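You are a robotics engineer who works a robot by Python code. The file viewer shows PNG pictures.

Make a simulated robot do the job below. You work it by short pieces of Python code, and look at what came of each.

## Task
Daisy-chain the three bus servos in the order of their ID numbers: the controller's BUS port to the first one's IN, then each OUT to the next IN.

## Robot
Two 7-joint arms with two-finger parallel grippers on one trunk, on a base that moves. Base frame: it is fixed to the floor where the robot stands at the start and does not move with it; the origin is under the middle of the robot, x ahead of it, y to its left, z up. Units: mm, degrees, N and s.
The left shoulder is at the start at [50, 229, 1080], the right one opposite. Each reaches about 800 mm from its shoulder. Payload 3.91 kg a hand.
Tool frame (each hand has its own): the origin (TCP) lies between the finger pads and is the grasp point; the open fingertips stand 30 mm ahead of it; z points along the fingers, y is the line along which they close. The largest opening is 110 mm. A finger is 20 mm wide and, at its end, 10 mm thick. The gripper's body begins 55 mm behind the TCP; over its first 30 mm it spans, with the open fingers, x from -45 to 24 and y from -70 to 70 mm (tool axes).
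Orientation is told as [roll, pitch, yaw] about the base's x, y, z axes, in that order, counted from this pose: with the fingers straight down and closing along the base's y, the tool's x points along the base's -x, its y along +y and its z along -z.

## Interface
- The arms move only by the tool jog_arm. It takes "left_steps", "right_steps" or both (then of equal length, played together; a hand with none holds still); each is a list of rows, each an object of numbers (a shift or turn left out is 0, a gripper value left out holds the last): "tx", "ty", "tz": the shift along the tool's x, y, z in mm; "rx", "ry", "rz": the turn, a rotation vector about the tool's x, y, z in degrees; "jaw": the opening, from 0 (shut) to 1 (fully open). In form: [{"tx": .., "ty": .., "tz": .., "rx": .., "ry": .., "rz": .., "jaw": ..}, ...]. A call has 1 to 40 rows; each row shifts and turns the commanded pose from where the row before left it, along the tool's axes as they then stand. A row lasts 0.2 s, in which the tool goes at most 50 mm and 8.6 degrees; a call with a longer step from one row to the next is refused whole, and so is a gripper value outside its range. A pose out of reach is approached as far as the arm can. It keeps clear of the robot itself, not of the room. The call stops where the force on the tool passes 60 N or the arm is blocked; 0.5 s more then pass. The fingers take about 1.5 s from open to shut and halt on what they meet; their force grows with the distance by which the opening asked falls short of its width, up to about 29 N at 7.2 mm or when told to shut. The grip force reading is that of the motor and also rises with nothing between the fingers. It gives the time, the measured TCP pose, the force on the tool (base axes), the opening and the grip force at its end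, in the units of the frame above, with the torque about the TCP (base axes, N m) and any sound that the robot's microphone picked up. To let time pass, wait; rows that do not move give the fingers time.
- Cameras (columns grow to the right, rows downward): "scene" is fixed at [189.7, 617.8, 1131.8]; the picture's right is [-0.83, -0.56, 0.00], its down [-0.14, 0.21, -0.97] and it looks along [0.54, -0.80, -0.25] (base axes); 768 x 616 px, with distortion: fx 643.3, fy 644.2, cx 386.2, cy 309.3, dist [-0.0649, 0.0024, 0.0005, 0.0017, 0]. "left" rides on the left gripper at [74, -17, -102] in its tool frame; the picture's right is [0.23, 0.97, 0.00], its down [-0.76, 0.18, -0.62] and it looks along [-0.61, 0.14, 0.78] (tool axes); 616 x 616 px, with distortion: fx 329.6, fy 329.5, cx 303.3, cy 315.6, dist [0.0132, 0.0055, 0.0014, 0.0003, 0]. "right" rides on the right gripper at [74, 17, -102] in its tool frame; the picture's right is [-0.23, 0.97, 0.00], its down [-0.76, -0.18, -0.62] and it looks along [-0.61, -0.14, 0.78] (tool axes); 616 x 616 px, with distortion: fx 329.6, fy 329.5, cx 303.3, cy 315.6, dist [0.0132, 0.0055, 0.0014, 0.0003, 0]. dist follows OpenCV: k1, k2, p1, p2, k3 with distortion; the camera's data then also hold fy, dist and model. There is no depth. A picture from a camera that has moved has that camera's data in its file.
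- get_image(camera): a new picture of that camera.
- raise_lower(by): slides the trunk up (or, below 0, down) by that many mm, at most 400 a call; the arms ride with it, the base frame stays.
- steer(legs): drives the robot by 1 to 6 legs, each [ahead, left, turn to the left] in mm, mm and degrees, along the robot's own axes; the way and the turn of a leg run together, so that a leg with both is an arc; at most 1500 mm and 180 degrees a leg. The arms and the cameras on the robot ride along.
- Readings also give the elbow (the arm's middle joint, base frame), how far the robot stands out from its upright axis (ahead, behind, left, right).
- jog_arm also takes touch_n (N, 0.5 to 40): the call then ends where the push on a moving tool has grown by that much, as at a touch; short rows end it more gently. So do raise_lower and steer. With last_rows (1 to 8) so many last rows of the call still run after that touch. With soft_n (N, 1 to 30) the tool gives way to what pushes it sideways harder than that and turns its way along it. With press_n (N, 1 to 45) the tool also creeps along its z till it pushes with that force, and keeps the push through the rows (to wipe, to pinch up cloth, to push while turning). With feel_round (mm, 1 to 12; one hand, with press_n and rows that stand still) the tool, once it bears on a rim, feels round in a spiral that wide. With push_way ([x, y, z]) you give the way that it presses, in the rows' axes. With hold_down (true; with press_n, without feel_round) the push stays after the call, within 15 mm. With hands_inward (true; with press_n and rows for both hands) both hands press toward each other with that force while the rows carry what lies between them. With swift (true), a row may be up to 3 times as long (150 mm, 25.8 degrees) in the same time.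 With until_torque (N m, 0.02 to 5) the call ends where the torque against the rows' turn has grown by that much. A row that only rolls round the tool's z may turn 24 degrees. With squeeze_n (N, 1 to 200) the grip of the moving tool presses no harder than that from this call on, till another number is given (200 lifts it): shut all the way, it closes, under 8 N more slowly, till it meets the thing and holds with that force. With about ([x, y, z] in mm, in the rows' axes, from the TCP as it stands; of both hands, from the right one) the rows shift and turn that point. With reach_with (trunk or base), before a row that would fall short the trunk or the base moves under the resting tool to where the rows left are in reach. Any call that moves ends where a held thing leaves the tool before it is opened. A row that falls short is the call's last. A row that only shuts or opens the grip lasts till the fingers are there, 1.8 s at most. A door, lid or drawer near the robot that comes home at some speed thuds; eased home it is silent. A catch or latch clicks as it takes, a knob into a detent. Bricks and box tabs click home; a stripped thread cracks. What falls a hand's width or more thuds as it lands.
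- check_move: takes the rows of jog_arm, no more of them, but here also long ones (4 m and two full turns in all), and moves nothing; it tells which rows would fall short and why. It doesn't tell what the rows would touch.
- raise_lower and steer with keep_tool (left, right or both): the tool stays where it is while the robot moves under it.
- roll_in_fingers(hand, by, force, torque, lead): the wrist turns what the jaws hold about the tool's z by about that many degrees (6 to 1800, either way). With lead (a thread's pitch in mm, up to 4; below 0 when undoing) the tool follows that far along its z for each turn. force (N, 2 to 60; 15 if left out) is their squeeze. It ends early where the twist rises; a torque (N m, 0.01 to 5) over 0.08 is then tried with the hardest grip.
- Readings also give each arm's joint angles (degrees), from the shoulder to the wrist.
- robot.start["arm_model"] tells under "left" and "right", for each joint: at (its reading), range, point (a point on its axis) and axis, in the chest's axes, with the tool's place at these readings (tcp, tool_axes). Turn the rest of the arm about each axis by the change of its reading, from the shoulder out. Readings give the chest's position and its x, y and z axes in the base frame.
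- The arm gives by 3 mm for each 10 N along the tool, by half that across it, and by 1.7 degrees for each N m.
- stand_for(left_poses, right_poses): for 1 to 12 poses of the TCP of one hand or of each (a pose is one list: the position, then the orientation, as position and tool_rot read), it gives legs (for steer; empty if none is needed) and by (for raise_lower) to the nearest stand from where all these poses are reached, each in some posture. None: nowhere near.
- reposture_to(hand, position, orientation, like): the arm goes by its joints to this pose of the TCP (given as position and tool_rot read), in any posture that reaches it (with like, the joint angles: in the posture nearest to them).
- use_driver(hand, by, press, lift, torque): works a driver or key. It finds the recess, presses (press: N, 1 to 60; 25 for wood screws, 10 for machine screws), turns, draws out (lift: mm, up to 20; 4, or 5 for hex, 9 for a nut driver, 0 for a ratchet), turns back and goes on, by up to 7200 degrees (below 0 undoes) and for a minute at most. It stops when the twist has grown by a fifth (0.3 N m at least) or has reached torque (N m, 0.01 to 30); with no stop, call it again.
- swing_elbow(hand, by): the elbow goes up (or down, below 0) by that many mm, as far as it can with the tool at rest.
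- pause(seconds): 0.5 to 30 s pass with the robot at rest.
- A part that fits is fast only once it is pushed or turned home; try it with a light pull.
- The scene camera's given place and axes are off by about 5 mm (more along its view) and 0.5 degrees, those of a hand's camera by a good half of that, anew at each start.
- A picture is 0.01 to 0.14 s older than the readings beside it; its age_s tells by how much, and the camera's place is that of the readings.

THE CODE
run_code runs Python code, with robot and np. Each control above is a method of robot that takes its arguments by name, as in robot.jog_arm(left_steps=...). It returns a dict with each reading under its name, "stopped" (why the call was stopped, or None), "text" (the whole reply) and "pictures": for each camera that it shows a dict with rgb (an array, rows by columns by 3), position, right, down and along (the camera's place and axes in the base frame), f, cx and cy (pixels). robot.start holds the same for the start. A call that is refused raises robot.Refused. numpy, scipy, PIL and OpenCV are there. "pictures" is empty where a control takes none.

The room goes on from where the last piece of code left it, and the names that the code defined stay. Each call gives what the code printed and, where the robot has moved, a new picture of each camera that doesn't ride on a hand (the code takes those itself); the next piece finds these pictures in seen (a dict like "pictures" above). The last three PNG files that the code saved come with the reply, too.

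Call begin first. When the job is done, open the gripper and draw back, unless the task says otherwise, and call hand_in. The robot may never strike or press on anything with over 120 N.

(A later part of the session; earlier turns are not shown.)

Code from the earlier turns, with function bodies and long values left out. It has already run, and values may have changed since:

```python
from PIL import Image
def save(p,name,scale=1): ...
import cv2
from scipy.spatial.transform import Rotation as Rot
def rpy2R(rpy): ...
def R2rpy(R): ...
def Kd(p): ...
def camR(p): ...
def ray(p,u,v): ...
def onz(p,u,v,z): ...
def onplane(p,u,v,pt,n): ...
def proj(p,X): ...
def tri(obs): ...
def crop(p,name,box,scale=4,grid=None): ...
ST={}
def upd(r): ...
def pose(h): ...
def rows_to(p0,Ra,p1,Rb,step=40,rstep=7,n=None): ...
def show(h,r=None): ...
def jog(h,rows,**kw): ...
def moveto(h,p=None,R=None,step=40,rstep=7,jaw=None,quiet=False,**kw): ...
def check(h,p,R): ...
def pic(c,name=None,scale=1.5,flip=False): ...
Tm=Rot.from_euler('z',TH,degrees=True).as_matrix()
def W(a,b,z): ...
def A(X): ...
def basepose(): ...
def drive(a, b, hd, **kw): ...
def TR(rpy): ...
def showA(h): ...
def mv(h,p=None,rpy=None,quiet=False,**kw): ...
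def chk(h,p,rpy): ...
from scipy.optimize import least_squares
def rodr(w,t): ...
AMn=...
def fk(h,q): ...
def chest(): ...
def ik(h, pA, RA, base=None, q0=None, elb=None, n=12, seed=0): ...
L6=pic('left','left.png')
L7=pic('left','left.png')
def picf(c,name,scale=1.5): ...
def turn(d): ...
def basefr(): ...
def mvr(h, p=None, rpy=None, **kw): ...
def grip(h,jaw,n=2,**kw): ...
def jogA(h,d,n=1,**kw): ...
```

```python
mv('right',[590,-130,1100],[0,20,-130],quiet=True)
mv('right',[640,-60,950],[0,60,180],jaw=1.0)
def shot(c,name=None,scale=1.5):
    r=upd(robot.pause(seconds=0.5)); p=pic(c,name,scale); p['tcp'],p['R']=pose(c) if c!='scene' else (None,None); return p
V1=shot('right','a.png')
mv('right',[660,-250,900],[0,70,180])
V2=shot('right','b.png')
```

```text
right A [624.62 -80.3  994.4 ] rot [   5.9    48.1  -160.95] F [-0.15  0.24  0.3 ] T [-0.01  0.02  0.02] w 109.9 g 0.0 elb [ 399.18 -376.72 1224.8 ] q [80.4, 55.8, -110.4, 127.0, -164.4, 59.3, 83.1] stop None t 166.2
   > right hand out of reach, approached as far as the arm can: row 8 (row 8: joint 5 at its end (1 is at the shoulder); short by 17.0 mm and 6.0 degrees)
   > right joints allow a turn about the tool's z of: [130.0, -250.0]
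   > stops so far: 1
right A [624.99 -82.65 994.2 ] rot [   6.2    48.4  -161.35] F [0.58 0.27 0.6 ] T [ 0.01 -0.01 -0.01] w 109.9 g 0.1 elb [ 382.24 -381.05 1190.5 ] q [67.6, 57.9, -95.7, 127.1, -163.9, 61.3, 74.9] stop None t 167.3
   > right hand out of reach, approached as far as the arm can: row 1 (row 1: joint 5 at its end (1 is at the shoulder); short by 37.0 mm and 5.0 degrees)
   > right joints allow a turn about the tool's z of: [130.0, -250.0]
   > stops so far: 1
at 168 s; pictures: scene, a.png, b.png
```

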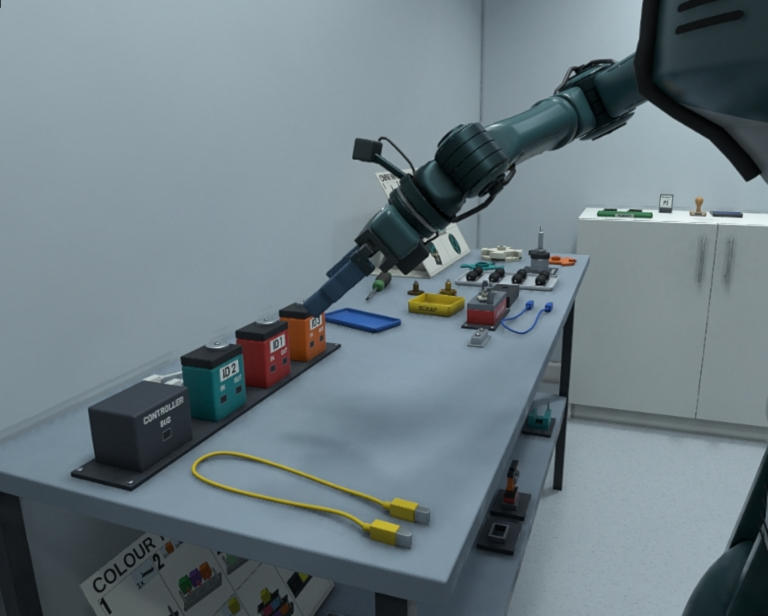

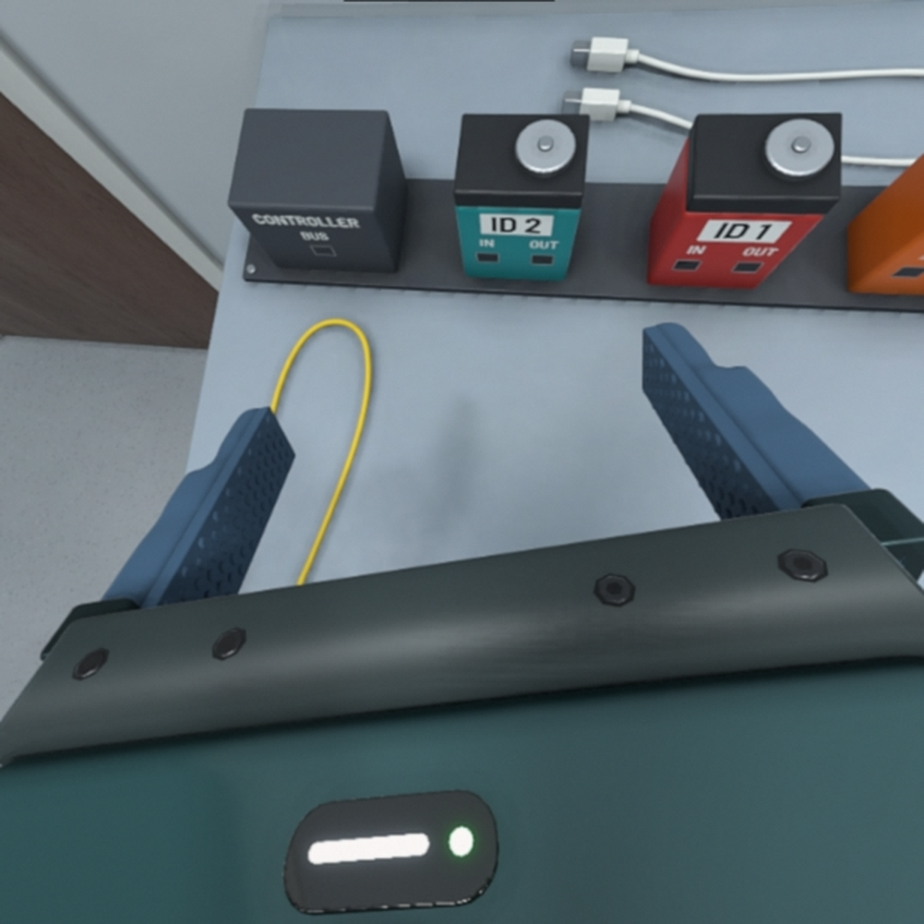

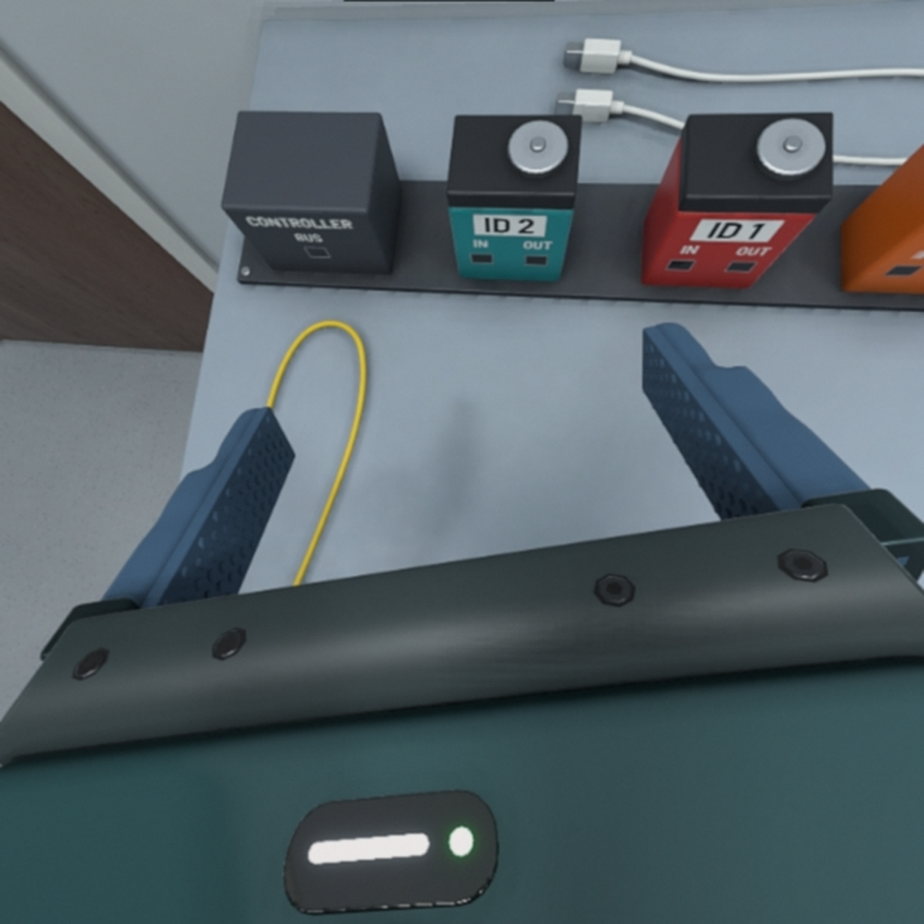

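```python
def margin(h,q):
    rg=AMn[h]['rg']; return float(np.min(np.minimum(q-rg[:,0],rg[:,1]-q)))
def ik2(h,pA,RA,base=None,n=10,seed=0,q0=None,wq=0.0):
    # IK that likes joints near mid-range
    if base is None:
        c,C=chest();c=A(c);C=Tm.T@C
    else:
        c=np.array([base[0],base[1],base[3]],float);C=Rot.from_euler('z',base[2],degrees=True).as_matrix()
    RA=np.array(RA,float)
    if RA.shape==(3,):RA=rpy2R(RA)
    pt=C.T@(np.array(pA)-c);Rt=C.T@RA;rg=AMn[h]['rg'];rng=np.random.default_rng(seed);out=[]
    mid=rg.mean(1);half=(rg[:,1]-rg[:,0])/2
    def f(q):
        p,R,pts=fk(h,q)
        return np.r_[p-pt,200*Rot.from_matrix(R.T@Rt).as_rotvec(),1.0*((q-mid)/half)**3]
    for i in range(n):
        qi=np.clip(q0,rg[:,0]+1.1,rg[:,1]-1.1) if (q0 is not None and i==0) else mid+half*rng.uniform(-.8,.8,7)
        s=least_squares(f,qi,bounds=(rg[:,0]+1,rg[:,1]-1),max_nfev=50)
        if np.linalg.norm(s.fun[:6])<1.5 and not any(np.abs(s.x-o[0]).max()<25 for o in out):
            p,R,pts=fk(h,s.x);out.append((s.x,c+pts@C.T))
    out.sort(key=lambda o:-margin(h,o[0]))
    return out
def pik(h,p,R,base=None,**kw):
    o=ik2(h,p,R,base,**kw); print(h,np.array(p),'base',base)
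    for q,pts in o[:3]: print('    ',q.round(),'m',round(margin(h,q)),'elb',pts[3].round())
    return o
B=(170,100,0,1200)
pik('right',[755,41,845],[0,50,180],B)
pik('right',[755,-200,845],[0,50,180],B)
pik('right',[620,0,960],[0,50,180],B)
# left horizontal pointing -b, camera to robot / away
Rl_a=np.c_[[-1,0,0],[0,0,-1],[0,-1,0]].astype(float); Rl_b=np.c_[[1,0,0],[0,0,1],[0,-1,0]].astype(float)
print(np.linalg.det(Rl_a),np.linalg.det(Rl_b))
pik('left',[660,22,945],Rl_a,B);pik('left',[660,22,945],Rl_b,B)
pik('left',[485,55,832],[0,0,180],B);pik('left',[485,55,832],[0,0,0],B)
```

```text
right [755  41 845] base (170, 100, 0, 1200)
     [  66.   19. -100.   83.   14.  -62.  -87.] m 42 elb [ 492. -214. 1075.]
     [  27.    6.  -41.   83.  -12.  -62. -134.] m 29 elb [ 376. -146.  932.]
     [ 21.  -5. -26.  83. 161.  59.  32.] m 3 elb [345. -94. 918.]
right [ 755 -200  845] base (170, 100, 0, 1200)
     [  54.   53.  -82.   90.   16.  -39. -107.] m 54 elb [ 385. -364. 1082.]
     [  72.   52. -108.   90.   12.  -36.  -89.] m 39 elb [ 414. -361. 1129.]
     [  21.   36.  -28.   90.   17.  -48. -149.] m 23 elb [ 327. -303.  966.]
right [620   0 960] base (170, 100, 0, 1200)
     [ 101.   26. -127.  127.   27.  -77.  -59.] m 17 elb [ 502. -253. 1243.]
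     [ 66.  37. -91. 127.  15. -90. -90.] m 17 elb [ 456. -300. 1093.]
     [  15.   13.  -38.  127.  -12.  -92. -142.] m 17 elb [ 315. -188.  910.]
1.0 1.0
left [660  22 945] base (170, 100, 0, 1200)
     [  71.   20. -109.   70.   26.   44.  134.] m 38 elb [ 499.  416. 1096.]
     [ 32.   7. -35.  70. 111. -60.   4.] m 30 elb [396. 355. 945.]
     [  78.   16. -123.   70. -136.  -48.  -55.] m 24 elb [ 513.  401. 1127.]
left [660  22 945] base (170, 100, 0, 1200)
     [ 58.  21. -86.  70.  -6.  41. -27.] m 44 elb [ 470.  424. 1042.]
     [ 46.  19. -65.  70. -34.  45. -10.] m 42 elb [440. 411. 997.]
     [ 34.  10. -41.  70. -63.  57.   2.] m 33 elb [404. 369. 953.]
left [485  55 832] base (170, 100, 0, 1200)
     [  68.    7. -102.  101.   65.  -81.  -83.] m 30 elb [ 505.  350. 1078.]
     [  79.    4. -113.  101. -106.   69.  102.] m 27 elb [ 523.  332. 1132.]
     [  2. -22. -35. 101. 162. 114.  30.] m 1 elb [244. 202. 918.]
left [485  55 832] base (170, 100, 0, 1200)
     [  67.    8. -101.  101.   65.  -82.   97.] m 31 elb [ 503.  350. 1075.]
     [  73.    6. -107.  101. -111.   76.  -80.] m 29 elb [ 514.  343. 1102.]
at 168 s; pictures: none, as the robot has not moved
```

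```python
def repost(h,p,rpy,like):
    rpy=np.array(rpy,float); R=TR(rpy) if rpy.shape==(3,) else Tm@rpy
    try:
        r=upd(robot.reposture_to(hand=h,position=[float(x) for x in W(*p)],orientation=[float(x) for x in R2rpy(R)],like=[float(x) for x in like])); showA(h); return r
    except robot.Refused as e: print('REFUSED',e)
jogA('right',[-20,-40,100],3); showA('right')
o=pik('right',[680,-130,1050],[0,50,180],q0=np.array([66,30,-95,110,15,-70,-90]))
repost('right',[680,-130,1050],[0,50,180],[90,40,-115,110,20,-70,-70])
```

```text
right A [ 605.18 -123.6  1093.1 ] rot [   6.     48.2  -161.25] F [-0.56 -0.18  0.  ] T [-0.01  0.    0.01] w 109.9 g 0.0 elb [ 330.81 -419.69 1239.3 ] q [78.3, 71.2, -87.7, 137.9, -143.3, 63.3, 63.3] stop None t 168.9
   > right joints allow a turn about the tool's z of: [110.0, -260.0]
   > stops so far: 1
right [ 680 -130 1050] base None
     [  67.   59.  -81.  121.   27.  -67. -106.] m 23 elb [ 379. -386. 1195.]
     [  22.   33.  -23.  121.   15.  -82. -145.] m 23 elb [ 330. -294. 1024.]
     [  94.   57. -113.  121. -152.   60.   89.] m 12 elb [ 399. -381. 1268.]
right A [ 680.17 -130.16 1049.8 ] rot [ -0.2   50.   179.85] F [-0.17  0.14  0.8 ] T [-0.01  0.   -0.02] w 109.9 g 0.1 elb [ 399.7  -377.15 1277.3 ] q [98.3, 56.0, -117.4, 121.3, 28.6, -58.9, -89.0] stop None t 173.3
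   > stops so far: 1
at 173 s; pictures: scene
```

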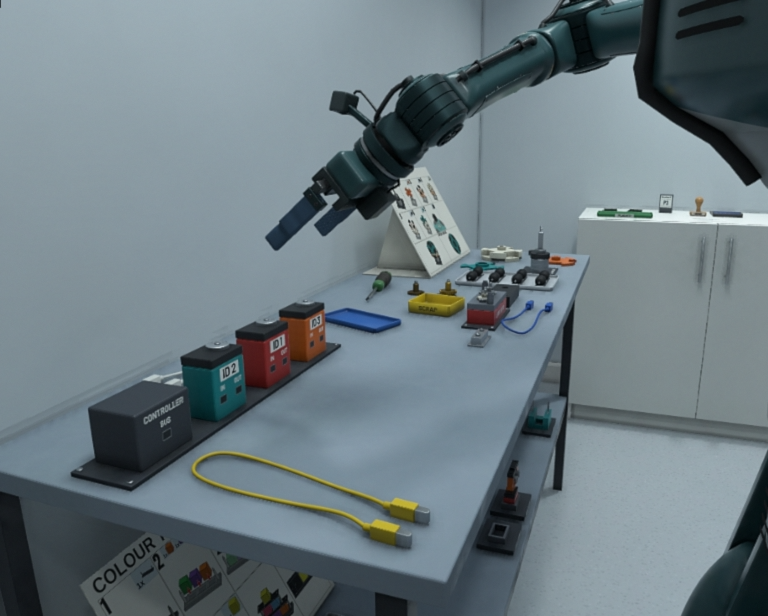

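```python
r=upd(robot.raise_lower(by=-50))
VR=[]
for p,rpy in [([710,-250,860],[0,70,180]),([720,-150,850],[0,55,180]),([715,-50,860],[0,70,180]),([725,35,860],[0,55,180]),([700,-40,870],[0,60,210]),([700,-150,870],[0,60,150])]:
    mv('right',p,rpy); VR.append(shot('right'))
def montage(ps,name,box=(0,0,616,330),cols=2,scale=1.0):
    ims=[Image.fromarray(p['rgb']).crop(box) for p in ps]; w,h=ims[0].size; w=int(w*scale);h=int(h*scale)
    M=Image.new('RGB',(w*cols,h*((len(ims)+cols-1)//cols)))
    for i,im in enumerate(ims): M.paste(im.resize((w,h),Image.LANCZOS),((i%cols)*w,(i//cols)*h))
    M.save(name)
montage(VR,'a.png')
```

```text
right A [ 711.88 -250.33  861.6 ] rot [   0.4    70.1  -179.45] F [ 0.61 -0.04 -0.4 ] T [ 0.03 -0.03  0.01] w 109.9 g 0.1 elb [ 365.67 -391.64 1135.8 ] q [65.2, 60.0, -113.2, 94.0, -36.9, -43.8, -49.1] stop None t 176.0
   > right joints allow a turn about the tool's z of: [360.0, -140.0]
   > stops so far: 1
right A [ 719.16 -150.44  849.2 ] rot [   0.1    55.1  -179.95] F [-0.1   0.02 -0.2 ] T [-0.02  0.01  0.01] w 109.9 g 0.0 elb [ 426.76 -343.35 1140.1 ] q [74.9, 47.0, -118.3, 97.7, -2.1, -47.9, -69.6] stop None t 177.5
   > right joints allow a turn about the tool's z of: [350.0, -120.0]
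   > stops so far: 1
right A [714.04 -47.42 860.6 ] rot [ -0.2   70.1  179.65] F [ 0.44 -0.31 -0.5 ] T [0.04 0.   0.  ] w 109.9 g 0.0 elb [ 455.6 -284.6 1095.7] q [66.4, 32.9, -114.3, 95.7, -17.6, -67.8, -61.8] stop None t 179.0
   > right joints allow a turn about the tool's z of: [320.0, -130.0]
   > stops so far: 1
right A [724.56  34.34 859.4 ] rot [   0.2    55.   -179.65] F [-0.1   0.02  0.3 ] T [-0.   -0.02  0.  ] w 109.9 g 0.0 elb [ 492.51 -220.35 1105.6 ] q [71.0, 20.5, -110.3, 89.5, 9.1, -65.4, -74.7] stop None t 180.5
   > right joints allow a turn about the tool's z of: [250.0, -130.0]
   > stops so far: 1
right A [700.04 -40.12 869.6 ] rot [  -0.4    59.8  -149.95] F [-0.21 -0.88  0.  ] T [ 0.    0.   -0.01] w 109.9 g 0.2 elb [ 432.48 -337.82 1132.4 ] q [73.1, 45.2, -114.6, 99.5, -17.4, -28.1, -75.6] stop None t 182.5
   > right joints allow a turn about the tool's z of: [340.0, -130.0]
   > stops so far: 1
right A [ 700.82 -150.23  869.4 ] rot [ -0.4   59.9  149.45] F [-0.34 -0.13 -0.8 ] T [-0.01  0.    0.01] w 109.9 g 0.0 elb [ 442.07 -310.18 1099.  ] q [65.5, 38.8, -104.4, 98.4, 5.1, -84.1, -63.9] stop None t 185.1
   > right joints allow a turn about the tool's z of: [300.0, -130.0]
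   > stops so far: 1
at 186 s; pictures: scene, a.png
```

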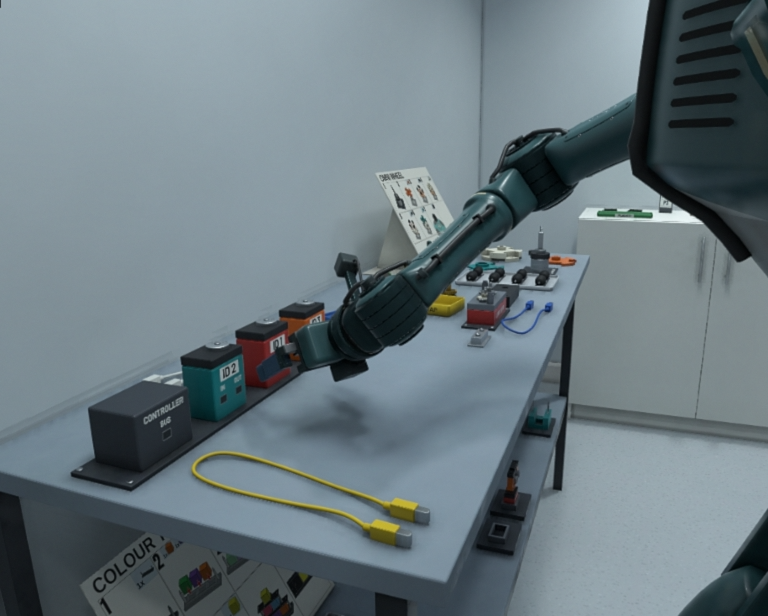

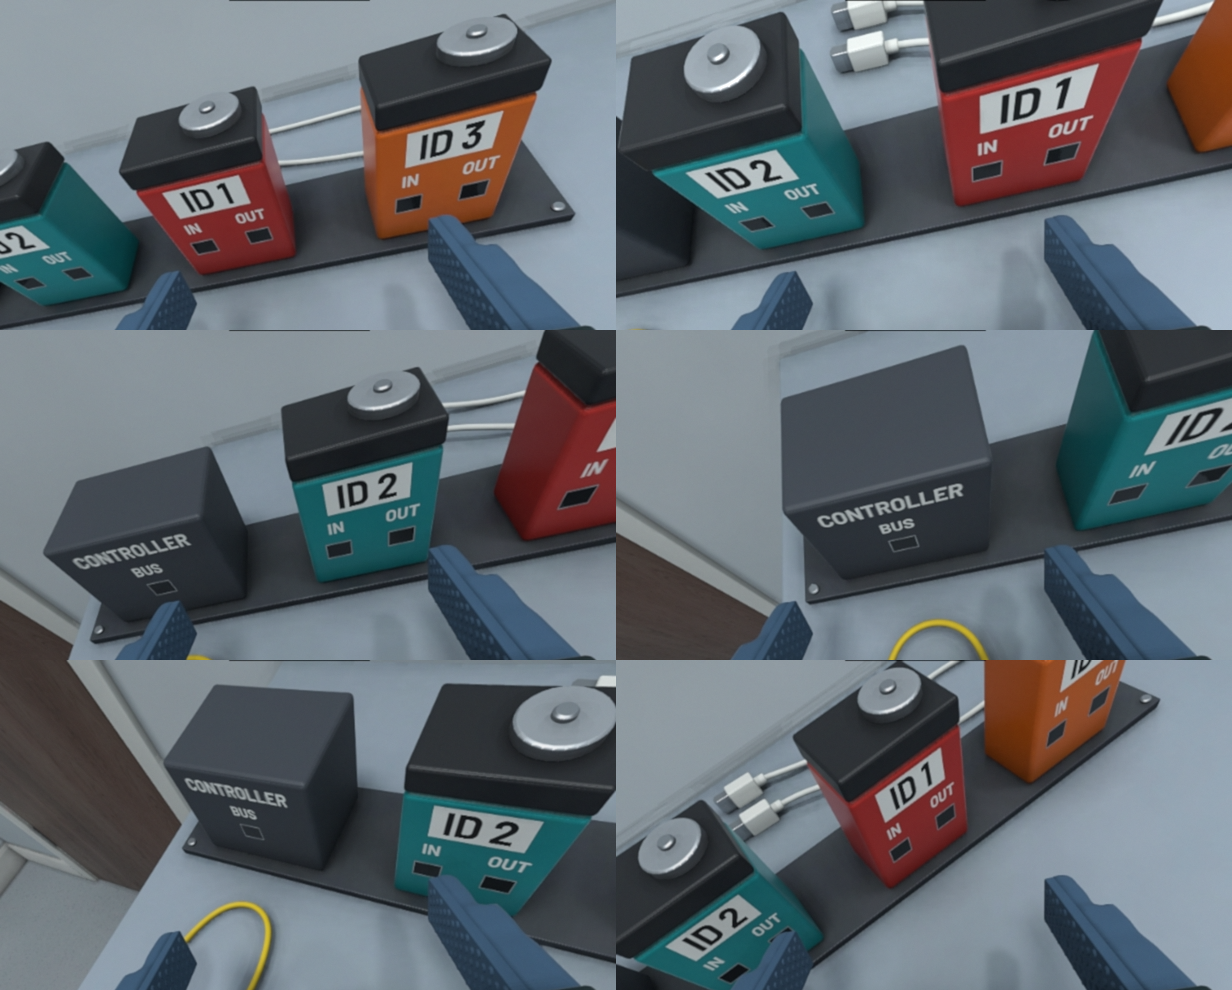

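```python
def rect(p,o,e1,e2,w,h,res=0.1):
    # ortho view: o centre (A frame), e1 right, e2 up
    xs=(np.arange(int(w/res))-int(w/res)/2+.5)*res; ys=-(np.arange(int(h/res))-int(h/res)/2+.5)*res
    X=np.array(o,float)+xs[None,:,None]*np.array(e1,float)+ys[:,None,None]*np.array(e2,float)
    uv=proj(p,X.reshape(-1,3)@Tm.T).reshape(len(ys),len(xs),2).astype(np.float32)
    return cv2.remap(p['rgb'],uv[...,0],uv[...,1],cv2.INTER_CUBIC),xs,ys
def portfit(p,o,w=30,h=26,pw=13.6,ph=10.0):
    im,xs,ys=rect(p,o,[0,-1,0],[0,0,1],w,h)
    g=im.astype(np.float32).min(2)*0.5+im.astype(np.float32).max(2)*0.5
    tx=(np.arange(170)-84.5)*.1;ty=(np.arange(134)-66.5)*.1
    d=np.maximum(np.abs(tx)[None]-pw/2,np.abs(ty)[:,None]-ph/2)
    best=None
    for out in (0.1,0.4,0.7):
        T=np.where(d<-0.45,0,np.where(d<0.45,1,out)).astype(np.float32);T=cv2.GaussianBlur(T,(0,0),4)
        m=cv2.matchTemplate(g,T,cv2.TM_CCOEFF_NORMED);_,s,_,l=cv2.minMaxLoc(m)
        if best is None or s>best[0]:best=(s,l)
    s,l=best
    x=xs[l[0]]+8.45;y=ys[l[1]]-6.65
    X=np.array(o,float)+x*np.array([0,-1,0])+y*np.array([0,0,1])
    return X,s,im
PORT=dict(bus=[788,41,829],in2=[788,-68,829],out2=[788,-102,829],in1=[788,-190,829],out1=[788,-224,829],in3=[788,-312,829],out3=[788,-346,829])
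vis=[['in2','out2','in1','out1','in3','out3'],['in2','out2','in1','out1'],['bus','in2','out2','in1'],['bus','in2'],['bus','in2','out2'],['in1','out1','in3','out3']]
OBS=[];tiles=[]
for i,(p,ns) in enumerate(zip(VR,vis)):
    for n in ns:
        X,s,im=portfit(p,PORT[n]);uv=proj(p,W(*X))[0];OBS.append((i,n,uv));print(i,n,X,round(s,2),uv);tiles.append(cv2.resize(im,(200,173)))
while len(tiles)%6:tiles.append(np.zeros_like(tiles[0]))
Image.fromarray(np.vstack([np.hstack(tiles[i:i+6]) for i in range(0,len(tiles),6)])).save('a.png')
```

```text
0 in2 [788.  -63.1 831.4] 0.93 [ 29.65 282.92]
0 out2 [788.  -97.9 831. ] 0.95 [ 77.24 273.2 ]
0 in1 [ 788.  -186.   830.1] 0.97 [204.58 246.7 ]
0 out1 [ 788.  -221.   829.8] 0.97 [258.66 235.26]
0 in3 [ 788.  -310.1  828.9] 0.96 [408.26 203.58]
0 out3 [ 788.  -345.2  828.6] 0.96 [472.97 189.65]
1 in2 [788.  -65.5 827.6] 0.94 [141.01 223.81]
1 out2 [ 788.  -100.7  827.3] 0.95 [201.53 210.01]
1 in1 [ 788.  -190.2  826.4] 0.95 [370.32 171.13]
1 out1 [ 788.  -225.7  826.1] 0.95 [444.77 153.61]
2 bus [788.   41.6 830.4] 0.93 [161.89 257.34]
2 in2 [788.  -69.4 829.2] 0.95 [338.91 219.24]
2 out2 [ 788.  -104.5  828.8] 0.95 [400.93 205.8 ]
2 in1 [ 788.  -193.6  827.8] 0.97 [576.92 167.07]
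3 bus [788.   40.  827.4] 0.9 [287.55 213.38]
3 in2 [788.  -72.4 826. ] 0.94 [510.72 164.23]
4 bus [788.   41.2 831.2] 0.9 [251.7  171.56]
4 in2 [788.  -68.4 829.3] 0.94 [426.16 209.35]
4 out2 [ 788.  -103.2  828.6] 0.95 [496.39 224.4 ]
5 in1 [ 788.  -190.3  830.6] 0.97 [284.41 189.8 ]
5 out1 [ 788.  -225.1  830.3] 0.97 [329.16 156.52]
5 in3 [ 788.  -313.7  829.8] 0.97 [439.61  73.42]
5 out3 [ 788.  -348.7  829.7] 0.97 [482.51  40.69]
at 186 s; pictures: a.png
```

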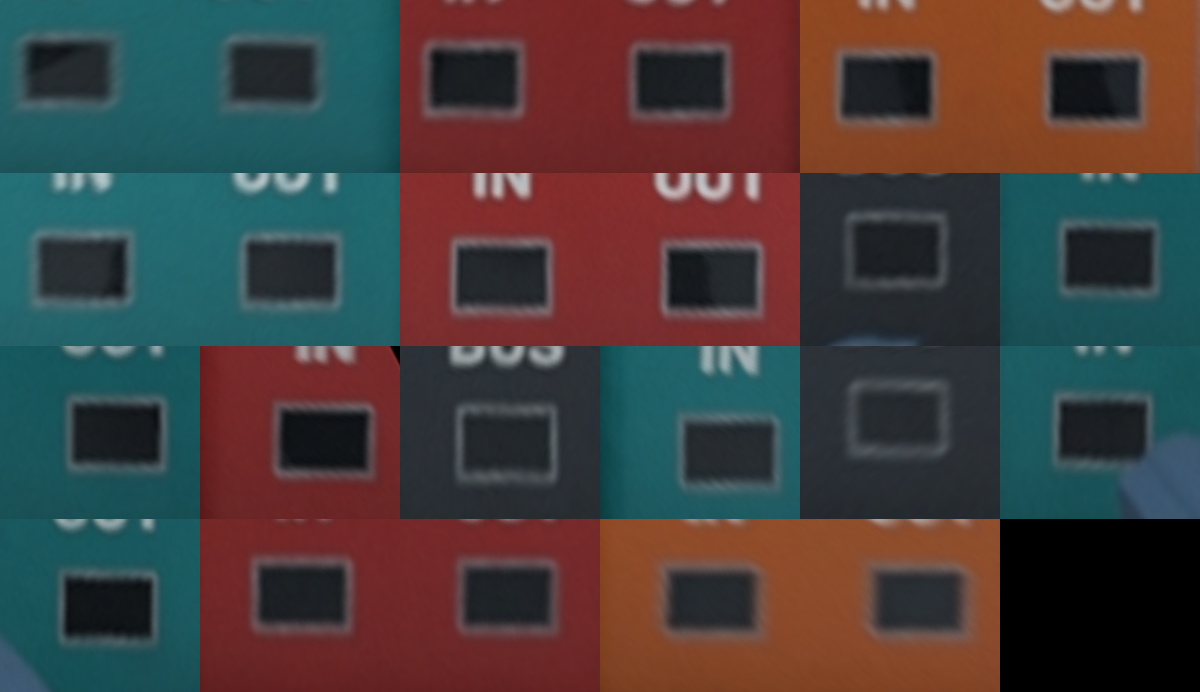

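```python
def corr(p,he):
    # he: camera-frame shift(3) and rotvec deg(3)
    q=dict(p);M=camR(p);q['position']=np.array(p['position'])+M.T@he[:3]
    M2=Rot.from_rotvec(he[3:],degrees=True).as_matrix().T@M
    q['right'],q['down'],q['along']=M2;return q
names=list(PORT)
def ports(x): return {n:np.array([x[6]+x[7]*(x[9+i]+150)/1000,x[9+i],x[8]]) for i,n in enumerate(names)}
def res(x,prior=1):
    P=ports(x);r=[]
    for i,n,uv in OBS:
        q=corr(VR[i],x[:6]);q['position']=q['position']+x[16+3*i:19+3*i]
        r+=list((proj(q,W(*P[n]))[0]-uv)/0.3)
    return np.r_[r,x[:3]/2.0,x[3:6]/0.3,x[16:]/0.4]
x0=np.r_[np.zeros(6),788,0,829,[PORT[n][1] for n in names],np.zeros(18)]
s=least_squares(res,x0);print(s.x[:16],s.x[16:].reshape(-1,3));print(np.sqrt(np.mean(s.fun[:2*len(OBS)]**2))*0.3)
cov=np.linalg.inv(s.jac.T@s.jac);print(np.sqrt(np.diag(cov))[:16])
print(ports(s.x))
for p in VR: print(p['R'].T@(p['position']-p['tcp']),p['R'].T@p['along'])
```

```text
[  -0.62   -0.32    1.45   -0.46    0.35   -0.23  783.74    1.2   831.21   38.95  -68.8  -102.73 -188.67 -222.61 -308.8  -342.74] [[ 0.38 -0.2  -0.36]
 [ 0.6   0.47  0.76]
 [ 0.34  0.45 -0.14]
 [ 0.43 -0.28  0.26]
 [-0.89 -0.24 -0.17]
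 [-0.85 -0.2  -0.35]]
0.12488012587147904
[0.74 0.77 1.22 0.13 0.08 0.11 0.63 2.22 1.35 0.76 0.71 0.7  0.71 0.73 0.81 0.86]
{'bus': array([783.97,  38.95, 831.21]), 'in2': array([783.84, -68.8 , 831.21]), 'out2': array([ 783.8 , -102.73,  831.21]), 'in1': array([ 783.69, -188.67,  831.21]), 'out1': array([ 783.65, -222.61,  831.21]), 'in3': array([ 783.55, -308.8 ,  831.21]), 'out3': array([ 783.51, -342.74,  831.21])}
[  74.4    16.87 -104.25] [-0.61 -0.14  0.78]
[  72.82   17.85 -103.43] [-0.61 -0.14  0.78]
[  73.57   19.22 -102.92] [-0.61 -0.14  0.78]
[  73.89   18.19 -102.02] [-0.61 -0.14  0.78]
[  75.21   20.   -100.85] [-0.61 -0.14  0.78]
[  74.95   16.74 -102.75] [-0.61 -0.14  0.78]
at 186 s; pictures: none, as the robot has not moved
```

```python
HE={'right':s.x[:6].copy()};PORT=ports(s.x)
mv('right',[650,-280,1020],[0,50,180])
VL=[]
mv('left',[650,200,1000],[0,45,130],jaw=1.0,quiet=True)
for p,rpy in [([715,60,900],[0,60,130]),([715,-60,880],[0,55,135]),([705,-90,900],[0,70,120]),([725,20,880],[0,45,155]),([640,0,900],[0,60,145])]:
    mv('left',p,rpy); VL.append(shot('left'))
montage(VL,'a.png')
```

```text
right A [ 649.2  -280.46 1020.4 ] rot [   0.3    50.4  -179.75] F [-0.68  0.16 -0.4 ] T [-0.02  0.01  0.01] w 109.9 g 0.1 elb [ 255.86 -438.72 1204.6 ] q [88.8, 85.8, -102.8, 121.6, 39.5, -42.9, -120.2] stop None t 187.3
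   > right joints allow a turn about the tool's z of: [290.0, -50.0]
   > stops so far: 1
left A [716.73  59.1  902.2 ] rot [ -0.5   60.   129.75] F [ 0.41  0.01 -0.2 ] T [-0.06  0.   -0.02] w 109.8 g 0.0 elb [ 453.15  434.5  1050.5 ] q [56.6, 24.1, -82.4, 85.6, -145.7, 24.0, 29.5] stop None t 190.8
   > left joints allow a turn about the tool's z of: [230.0, -180.0]
   > stops so far: 1
left A [714.27 -60.42 879.5 ] rot [  0.1   55.1  134.95] F [0.  0.  0.6] T [0.04 0.   0.03] w 109.8 g 0.1 elb [ 464.56  314.08 1027.9 ] q [53.6, 0.8, -79.3, 67.3, -156.4, 34.3, 36.3] stop None t 192.5
   > left joints allow a turn about the tool's z of: [270.0, -180.0]
   > stops so far: 1
left A [704.91 -89.24 900.1 ] rot [ -0.2   70.   119.65] F [ 0.37  1.15 -0.5 ] T [0.02 0.03 0.01] w 109.8 g 0.0 elb [ 470.68  316.55 1046.5 ] q [57.4, 1.8, -87.6, 62.7, -145.7, 7.4, 26.6] stop None t 194.1
   > left joints allow a turn about the tool's z of: [220.0, -170.0]
   > stops so far: 1
left A [725.54  19.32 882.2 ] rot [  0.    44.9  155.05] F [0.48 0.3  0.3 ] T [ 0.02 -0.03  0.  ] w 109.8 g 0.0 elb [ 446.09  333.84 1012.4 ] q [48.3, 4.5, -67.9, 76.0, -163.9, 58.6, 43.8] stop None t 196.6
   > left joints allow a turn about the tool's z of: [290.0, -130.0]
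   > stops so far: 1
left A [682.61   8.88 890.8 ] rot [  1.    52.7  150.75] F [ 0.72  0.45 -0.4 ] T [0.03 0.02 0.02] w 109.8 g 0.1 elb [ 511.02  353.48 1139.4 ] q [77.7, 8.0, -114.0, 88.2, -164.5, 47.6, 93.0] stop None t 198.2
   > left hand out of reach, approached as far as the arm can: row 2 (row 2: joint 5 at its end (1 is at the shoulder); short by 14.0 mm and 3.0 degrees)
   > left joints allow a turn about the tool's z of: [310.0, -90.0]
   > stops so far: 1
at 199 s; pictures: scene, a.png
```

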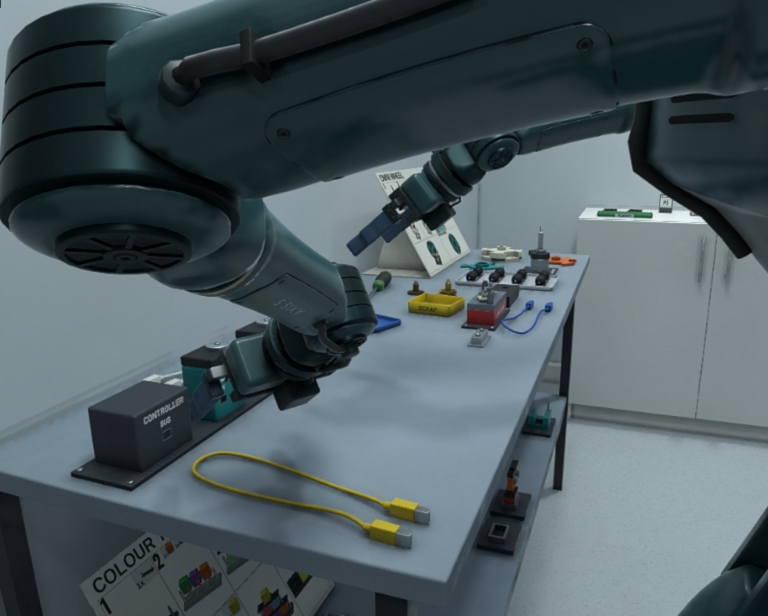

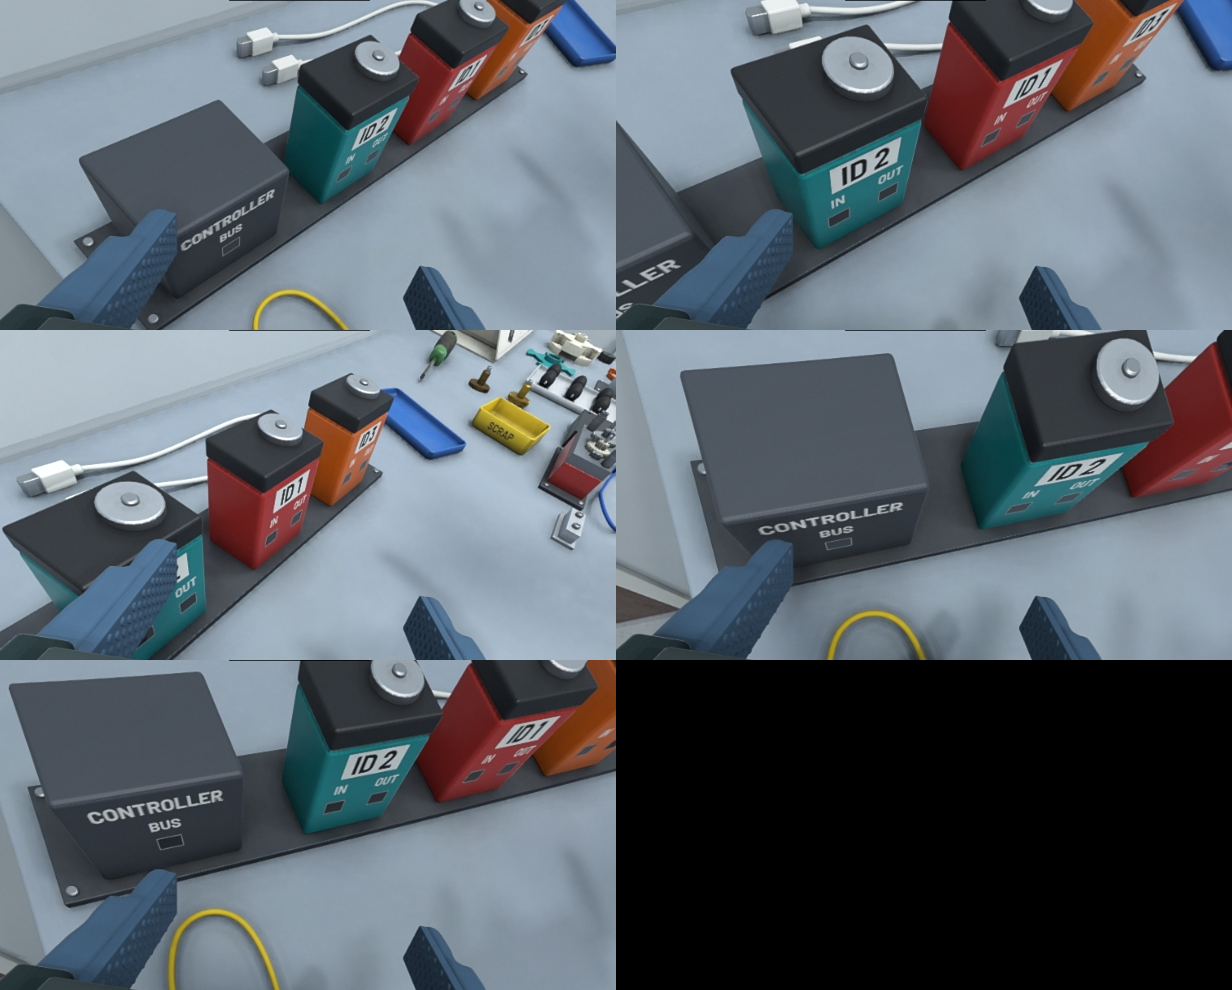

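```python
visL=[['bus','in2','out2'],['in2','out2','in1','out1'],['out2','in1','out1'],['bus','in2','out2'],['bus','in2','out2','in1','out1','in3']]
OBSL=[]
for i,(p,ns) in enumerate(zip(VL,visL)):
    for n in ns:
        X,sc,im=portfit(p,PORT[n],w=34,h=30);uv=proj(p,W(*X))[0]
        if sc>0.7: OBSL.append((i,n,uv))
        print(i,n,X-PORT[n],round(sc,2))
def res2(x):
    P=ports(x);r=[]
    for i,n,uv in OBS:
        q=corr(VR[i],x[:6]);q['position']=q['position']+x[16+3*i:19+3*i]
        r+=list((proj(q,W(*P[n]))[0]-uv)/0.25)
    for i,n,uv in OBSL:
        q=corr(VL[i],x[34:40]);q['position']=q['position']+x[40+3*i:43+3*i]
        r+=list((proj(q,W(*P[n]))[0]-uv)/0.3)
    return np.r_[r,x[:3]/2.0,x[3:6]/0.3,x[16:34]/0.5,x[34:37]/2.0,x[37:40]/0.3,x[40:]/0.5]
s2=least_squares(res2,np.r_[s.x,np.zeros(21)]);x=s2.x
print(x[:16],x[34:40],x[16:34],x[40:]);print(np.sqrt(np.mean(s2.fun[:2*len(OBS+OBSL)]**2))*0.27)
cov=np.linalg.inv(s2.jac.T@s2.jac);sd=np.sqrt(np.diag(cov));print(sd[:16],sd[34:40])
HE={'right':x[:6].copy(),'left':x[34:40].copy()};PORT=ports(x);print(PORT)
for p in VL: print(p['R'].T@(p['position']-p['tcp']),p['R'].T@p['along'])
```

```text
0 bus [0.  0.4 7.3] 0.67
0 in2 [0.  5.9 7.9] 0.78
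0 out2 [0.  7.4 7.9] 0.78
1 in2 [0.  0.6 6.7] 0.9
1 out2 [0.  2.1 6.8] 0.87
1 in1 [0.  6.7 7.1] 0.89
1 out1 [0.  8.5 7.2] 0.85
2 out2 [ 0.  -1.9  4. ] 0.92
2 in1 [0.  0.6 4.3] 0.9
2 out1 [0.  1.8 4.5] 0.88
3 bus [0.  0.2 5.9] 0.54
3 in2 [0.  5.3 5.9] 0.81
3 out2 [0.  7.  5.8] 0.75
4 bus [ 0.  -0.1  2.7] 0.9
4 in2 [0.  3.  2.5] 0.93
4 out2 [0.  3.9 2.4] 0.92
4 in1 [0.  6.6 2.4] 0.9
4 out1 [0.  7.7 2.3] 0.91
4 in3 [0.  8.5 2.1] 0.72
[  -0.29    0.09    1.35   -0.47    0.36   -0.2   783.28    1.93  830.97   38.68  -69.13 -103.1  -188.96 -222.88 -309.22 -343.13] [ 1.52  2.85 -3.37 -0.33  0.05 -0.11] [ 0.32 -0.28 -0.38  0.67  0.49  0.59  0.42  0.45 -0.16  0.53 -0.25  0.21 -1.18 -0.15 -0.09 -0.96 -0.36 -0.22] [-0.4   0.05 -0.34 -0.63 -0.18 -0.41  0.52  0.74 -0.02  0.12  0.04  0.1   0.6  -0.55  0.72]
0.12599871752132585
[0.72 0.74 0.99 0.12 0.08 0.1  0.65 2.   1.12 0.72 0.66 0.66 0.7  0.73 0.85 0.92] [0.74 0.85 1.06 0.19 0.1  0.13]
{'bus': array([783.65,  38.68, 830.97]), 'in2': array([783.44, -69.13, 830.97]), 'out2': array([ 783.38, -103.1 ,  830.97]), 'in1': array([ 783.21, -188.96,  830.97]), 'out1': array([ 783.14, -222.88,  830.97]), 'in3': array([ 782.98, -309.22,  830.97]), 'out3': array([ 782.91, -343.13,  830.97])}
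[  73.35  -16.54 -101.41] [-0.61  0.14  0.78]
[  73.99  -17.44 -102.84] [-0.6   0.14  0.78]
[  74.78  -16.06 -101.54] [-0.61  0.14  0.78]
[  72.44  -17.03 -101.51] [-0.61  0.14  0.78]
[  72.02  -17.22 -102.31] [-0.61  0.14  0.78]
at 199 s; pictures: none, as the robot has not moved
```

```python
def toolcam(h,he=None):
    sg=1 if h=='right' else -1
    ps=VR if h=='right' else VL
    M=np.mean([camR(p)@p['R'] for p in ps],0)
    p=dict(ps[0]);p['position']=np.array([74.,17*sg,-102]);p['right'],p['down'],p['along']=M
    return corr(p,HE[h] if he is None else he)
crop(VL[4],'a.png',(130,190,200,270),10,10)
crop(VL[4],'b.png',(390,250,460,330),10,10)
for h,pts in dict(left=[(176.5,214,-55),(176.5,253,-55),(420,266.5,55),(403.5,297,55)],right=[(180,272,-55),(196.5,303,-55),(428.5,220,55),(428.5,258.5,55)]).items():
    for he in (np.zeros(6),HE[h]):
        c=toolcam(h,he);print(h,[onplane(c,u,v,[0,y,0],[0,1,0]) for u,v,y in pts])
```

```text
left [array([ 13.09, -55.  ,  27.19]), array([ -4.52, -55.  ,  26.74]), array([ 9.28, 55.  , 35.04]), array([-9.35, 55.  , 35.63])]
left [array([  9.64, -55.  ,  28.42]), array([ -8.86, -55.  ,  27.97]), array([10.46, 55.  , 26.86]), array([-7.67, 55.  , 27.27])]
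right [array([ 11.18, -55.  ,  26.96]), array([ -6.51, -55.  ,  26.72]), array([ 9.44, 55.  , 29.63]), array([-8.8 , 55.  , 29.38])]
right [array([  8.73, -55.  ,  27.54]), array([ -9.1 , -55.  ,  27.36]), array([ 7.82, 55.  , 29.85]), array([-10.13,  55.  ,  29.04])]
at 199 s; pictures: a.png, b.png
```

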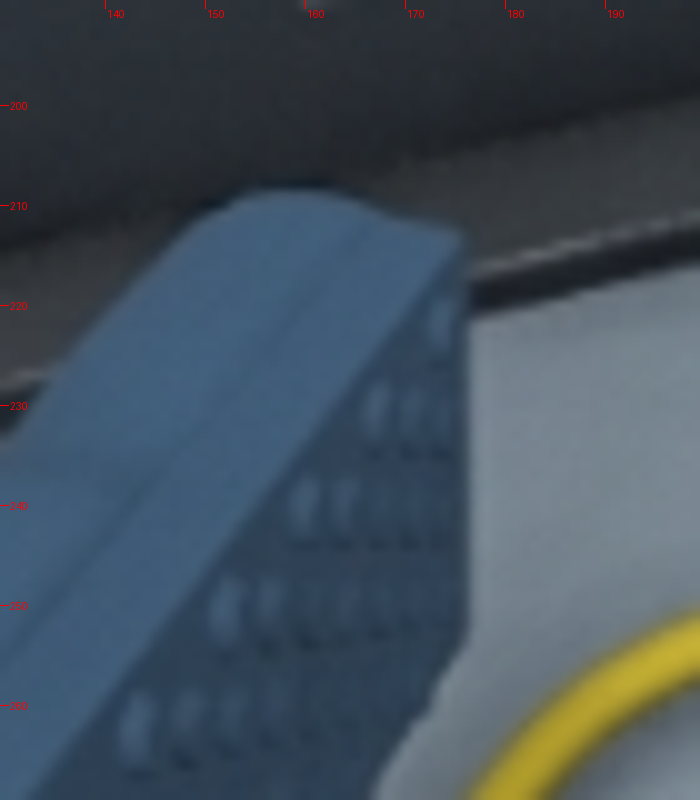

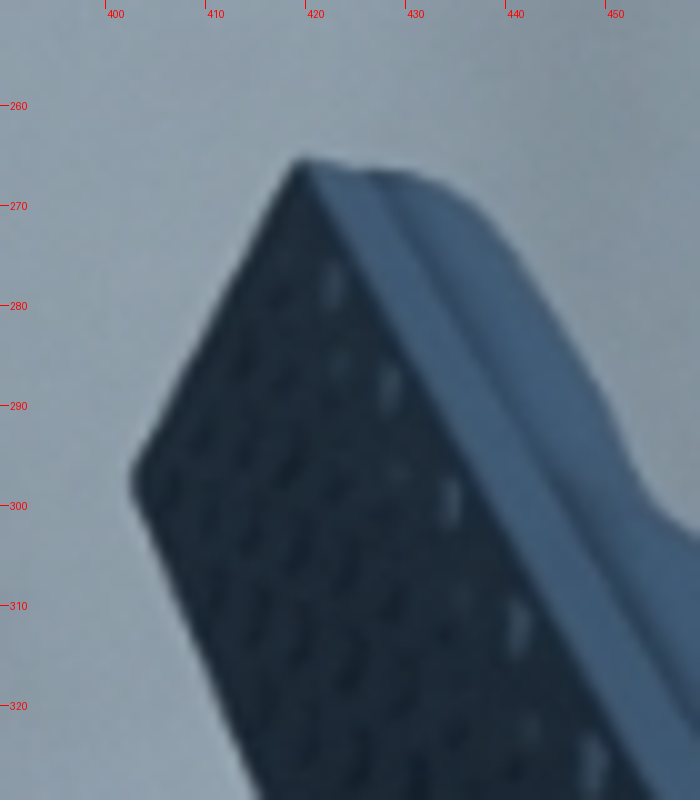

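```python
FP=dict(left=[(176.5,213,1,-55),(176.5,254,-1,-55),(419.5,265,1,55),(402.3,297.5,-1,55)],right=[(180,272,1,-55),(196.5,303,-1,-55),(428.5,220,1,55),(428.5,258.5,-1,55)])
def res3(x):
    r=list(res2(x[:-2]))
    for h,he in (('right',x[:6]),('left',x[34:40])):
        c=toolcam(h,he)
        for u,v,sx,y in FP[h]: r+=list((proj(c,[sx*x[-2],y,x[-1]])[0]-[u,v])/0.8)
    return np.r_[r,(x[-1]-29)/0.7]
s3=least_squares(res3,np.r_[s2.x,9.2,28.5]);x=s3.x
HE={'right':x[:6].copy(),'left':x[34:40].copy()};PORT=ports(x);print(HE,PORT,x[-2:],np.abs(s3.fun).max())
def shot(c,name=None,scale=1.5,wait=0.5):
    if wait: upd(robot.pause(seconds=wait))
    p=pic(c,name,scale)
    if c!='scene':
        p=corr(p,HE[c]); p['tcp'],p['R']=pose(c)
    return p
mv('left',[560,110,930],[0,15,150],quiet=True,jaw=0.3)
mv('left',[487,56,880],[0,0,175])
Y1=shot('left','a.png')
```

```text
{'right': array([-0.16, -0.55,  1.17, -0.52,  0.38, -0.19]), 'left': array([ 1.37,  3.74, -2.66, -0.05,  0.02,  0.01])} {'bus': array([783.97,  38.55, 831.  ]), 'in2': array([783.76, -69.28, 831.  ]), 'out2': array([ 783.69, -103.27,  831.  ]), 'in1': array([ 783.52, -189.22,  831.  ]), 'out1': array([ 783.46, -223.19,  831.  ]), 'in3': array([ 783.29, -309.64,  831.  ]), 'out3': array([ 783.22, -343.58,  831.  ])} [ 9.38 28.51] 2.743561182459252
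left A [488.2  56.3 880.2] rot [ -0.2   -0.1  175.25] F [-0.09 -0.39 -0.1 ] T [-0.01 -0.02  0.01] w 32.7 g 0.0 elb [ 521.57  328.91 1192.5 ] q [87.6, 3.5, -114.1, 102.4, -97.9, 67.2, 95.8] stop None t 202.0
   > left joints allow a turn about the tool's z of: [260.0, -80.0]
   > stops so far: 1
at 202 s; pictures: scene, a.png
```

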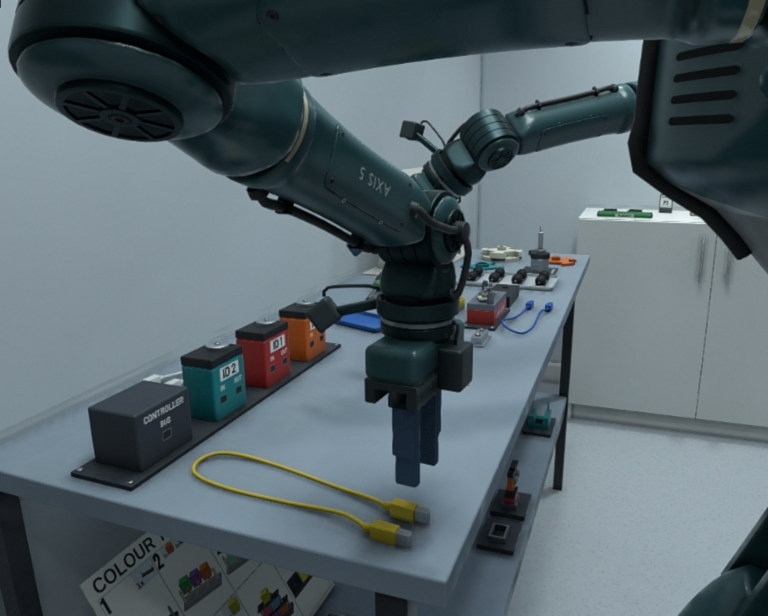

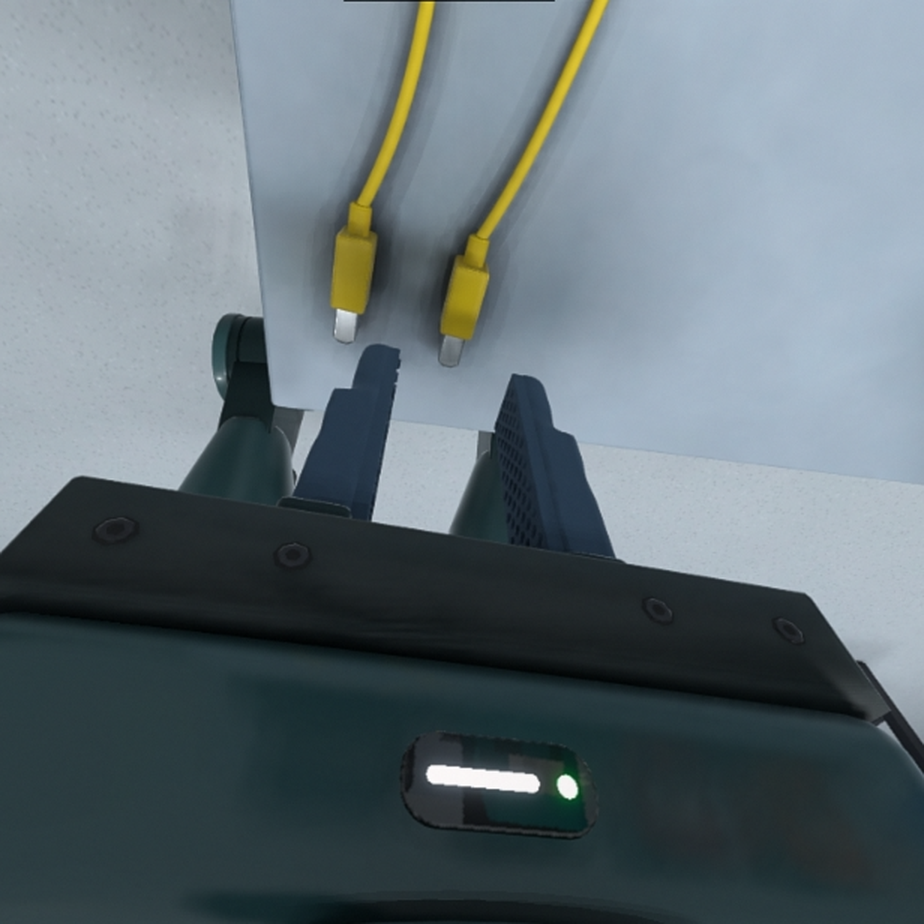

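```python
from PIL import ImageDraw
def topview(p,a,b,z,name,w=90,h=90,res=0.1,g=5):
    # picture up = +a, right = -b
    im,xs,ys=rect(p,[a,b,z],[0,-1,0],[1,0,0],w,h,res)
    I=Image.fromarray(im);d=ImageDraw.Draw(I,'RGBA')
    for bb in range(int(np.ceil((b-w/2)/g)*g),int(b+w/2),g):
        X=(b-bb+w/2)/res;d.line([X,0,X,h/res],fill=(255,0,0,70 if bb%(2*g) else 130))
        if bb%(2*g)==0:d.text((X+2,2),str(bb),fill=(255,0,0))
    for aa in range(int(np.ceil((a-h/2)/g)*g),int(a+h/2),g):
        Y=(a-aa+h/2)/res;d.line([0,Y,w/res,Y],fill=(255,0,0,70 if aa%(2*g) else 130))
        if aa%(2*g)==0:d.text((2,Y+2),str(aa),fill=(255,0,0))
    if name:I.save(name)
    return I
L6c=corr(L6,HE['left']);L7c=corr(L7,HE['left'])
for nm,o in dict(topfl=[(L6c,239.5,199),(L7c,295.5,157)],topfr=[(L6c,264.5,207),(L7c,318.5,165)],topbl=[(L6c,252.5,141),(L7c,309,109)],topbr=[(L6c,280,150),(L7c,331.5,117)]).items():
    X,e=tri(o);print(nm,A(X),e)
topview(Y1,505,75,815,'a.png')
topview(L7c,505,75,815,'b.png')
```

```text
topfl [494.38  99.35 812.91] [0.18, 0.18]
topfr [493.38  87.96 812.91] [0.3, 0.3]
topbl [517.97  97.16 813.14] [0.16, 0.16]
topbr [517.26  85.75 812.89] [0.06, 0.06]
at 202 s; pictures: a.png, b.png
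```

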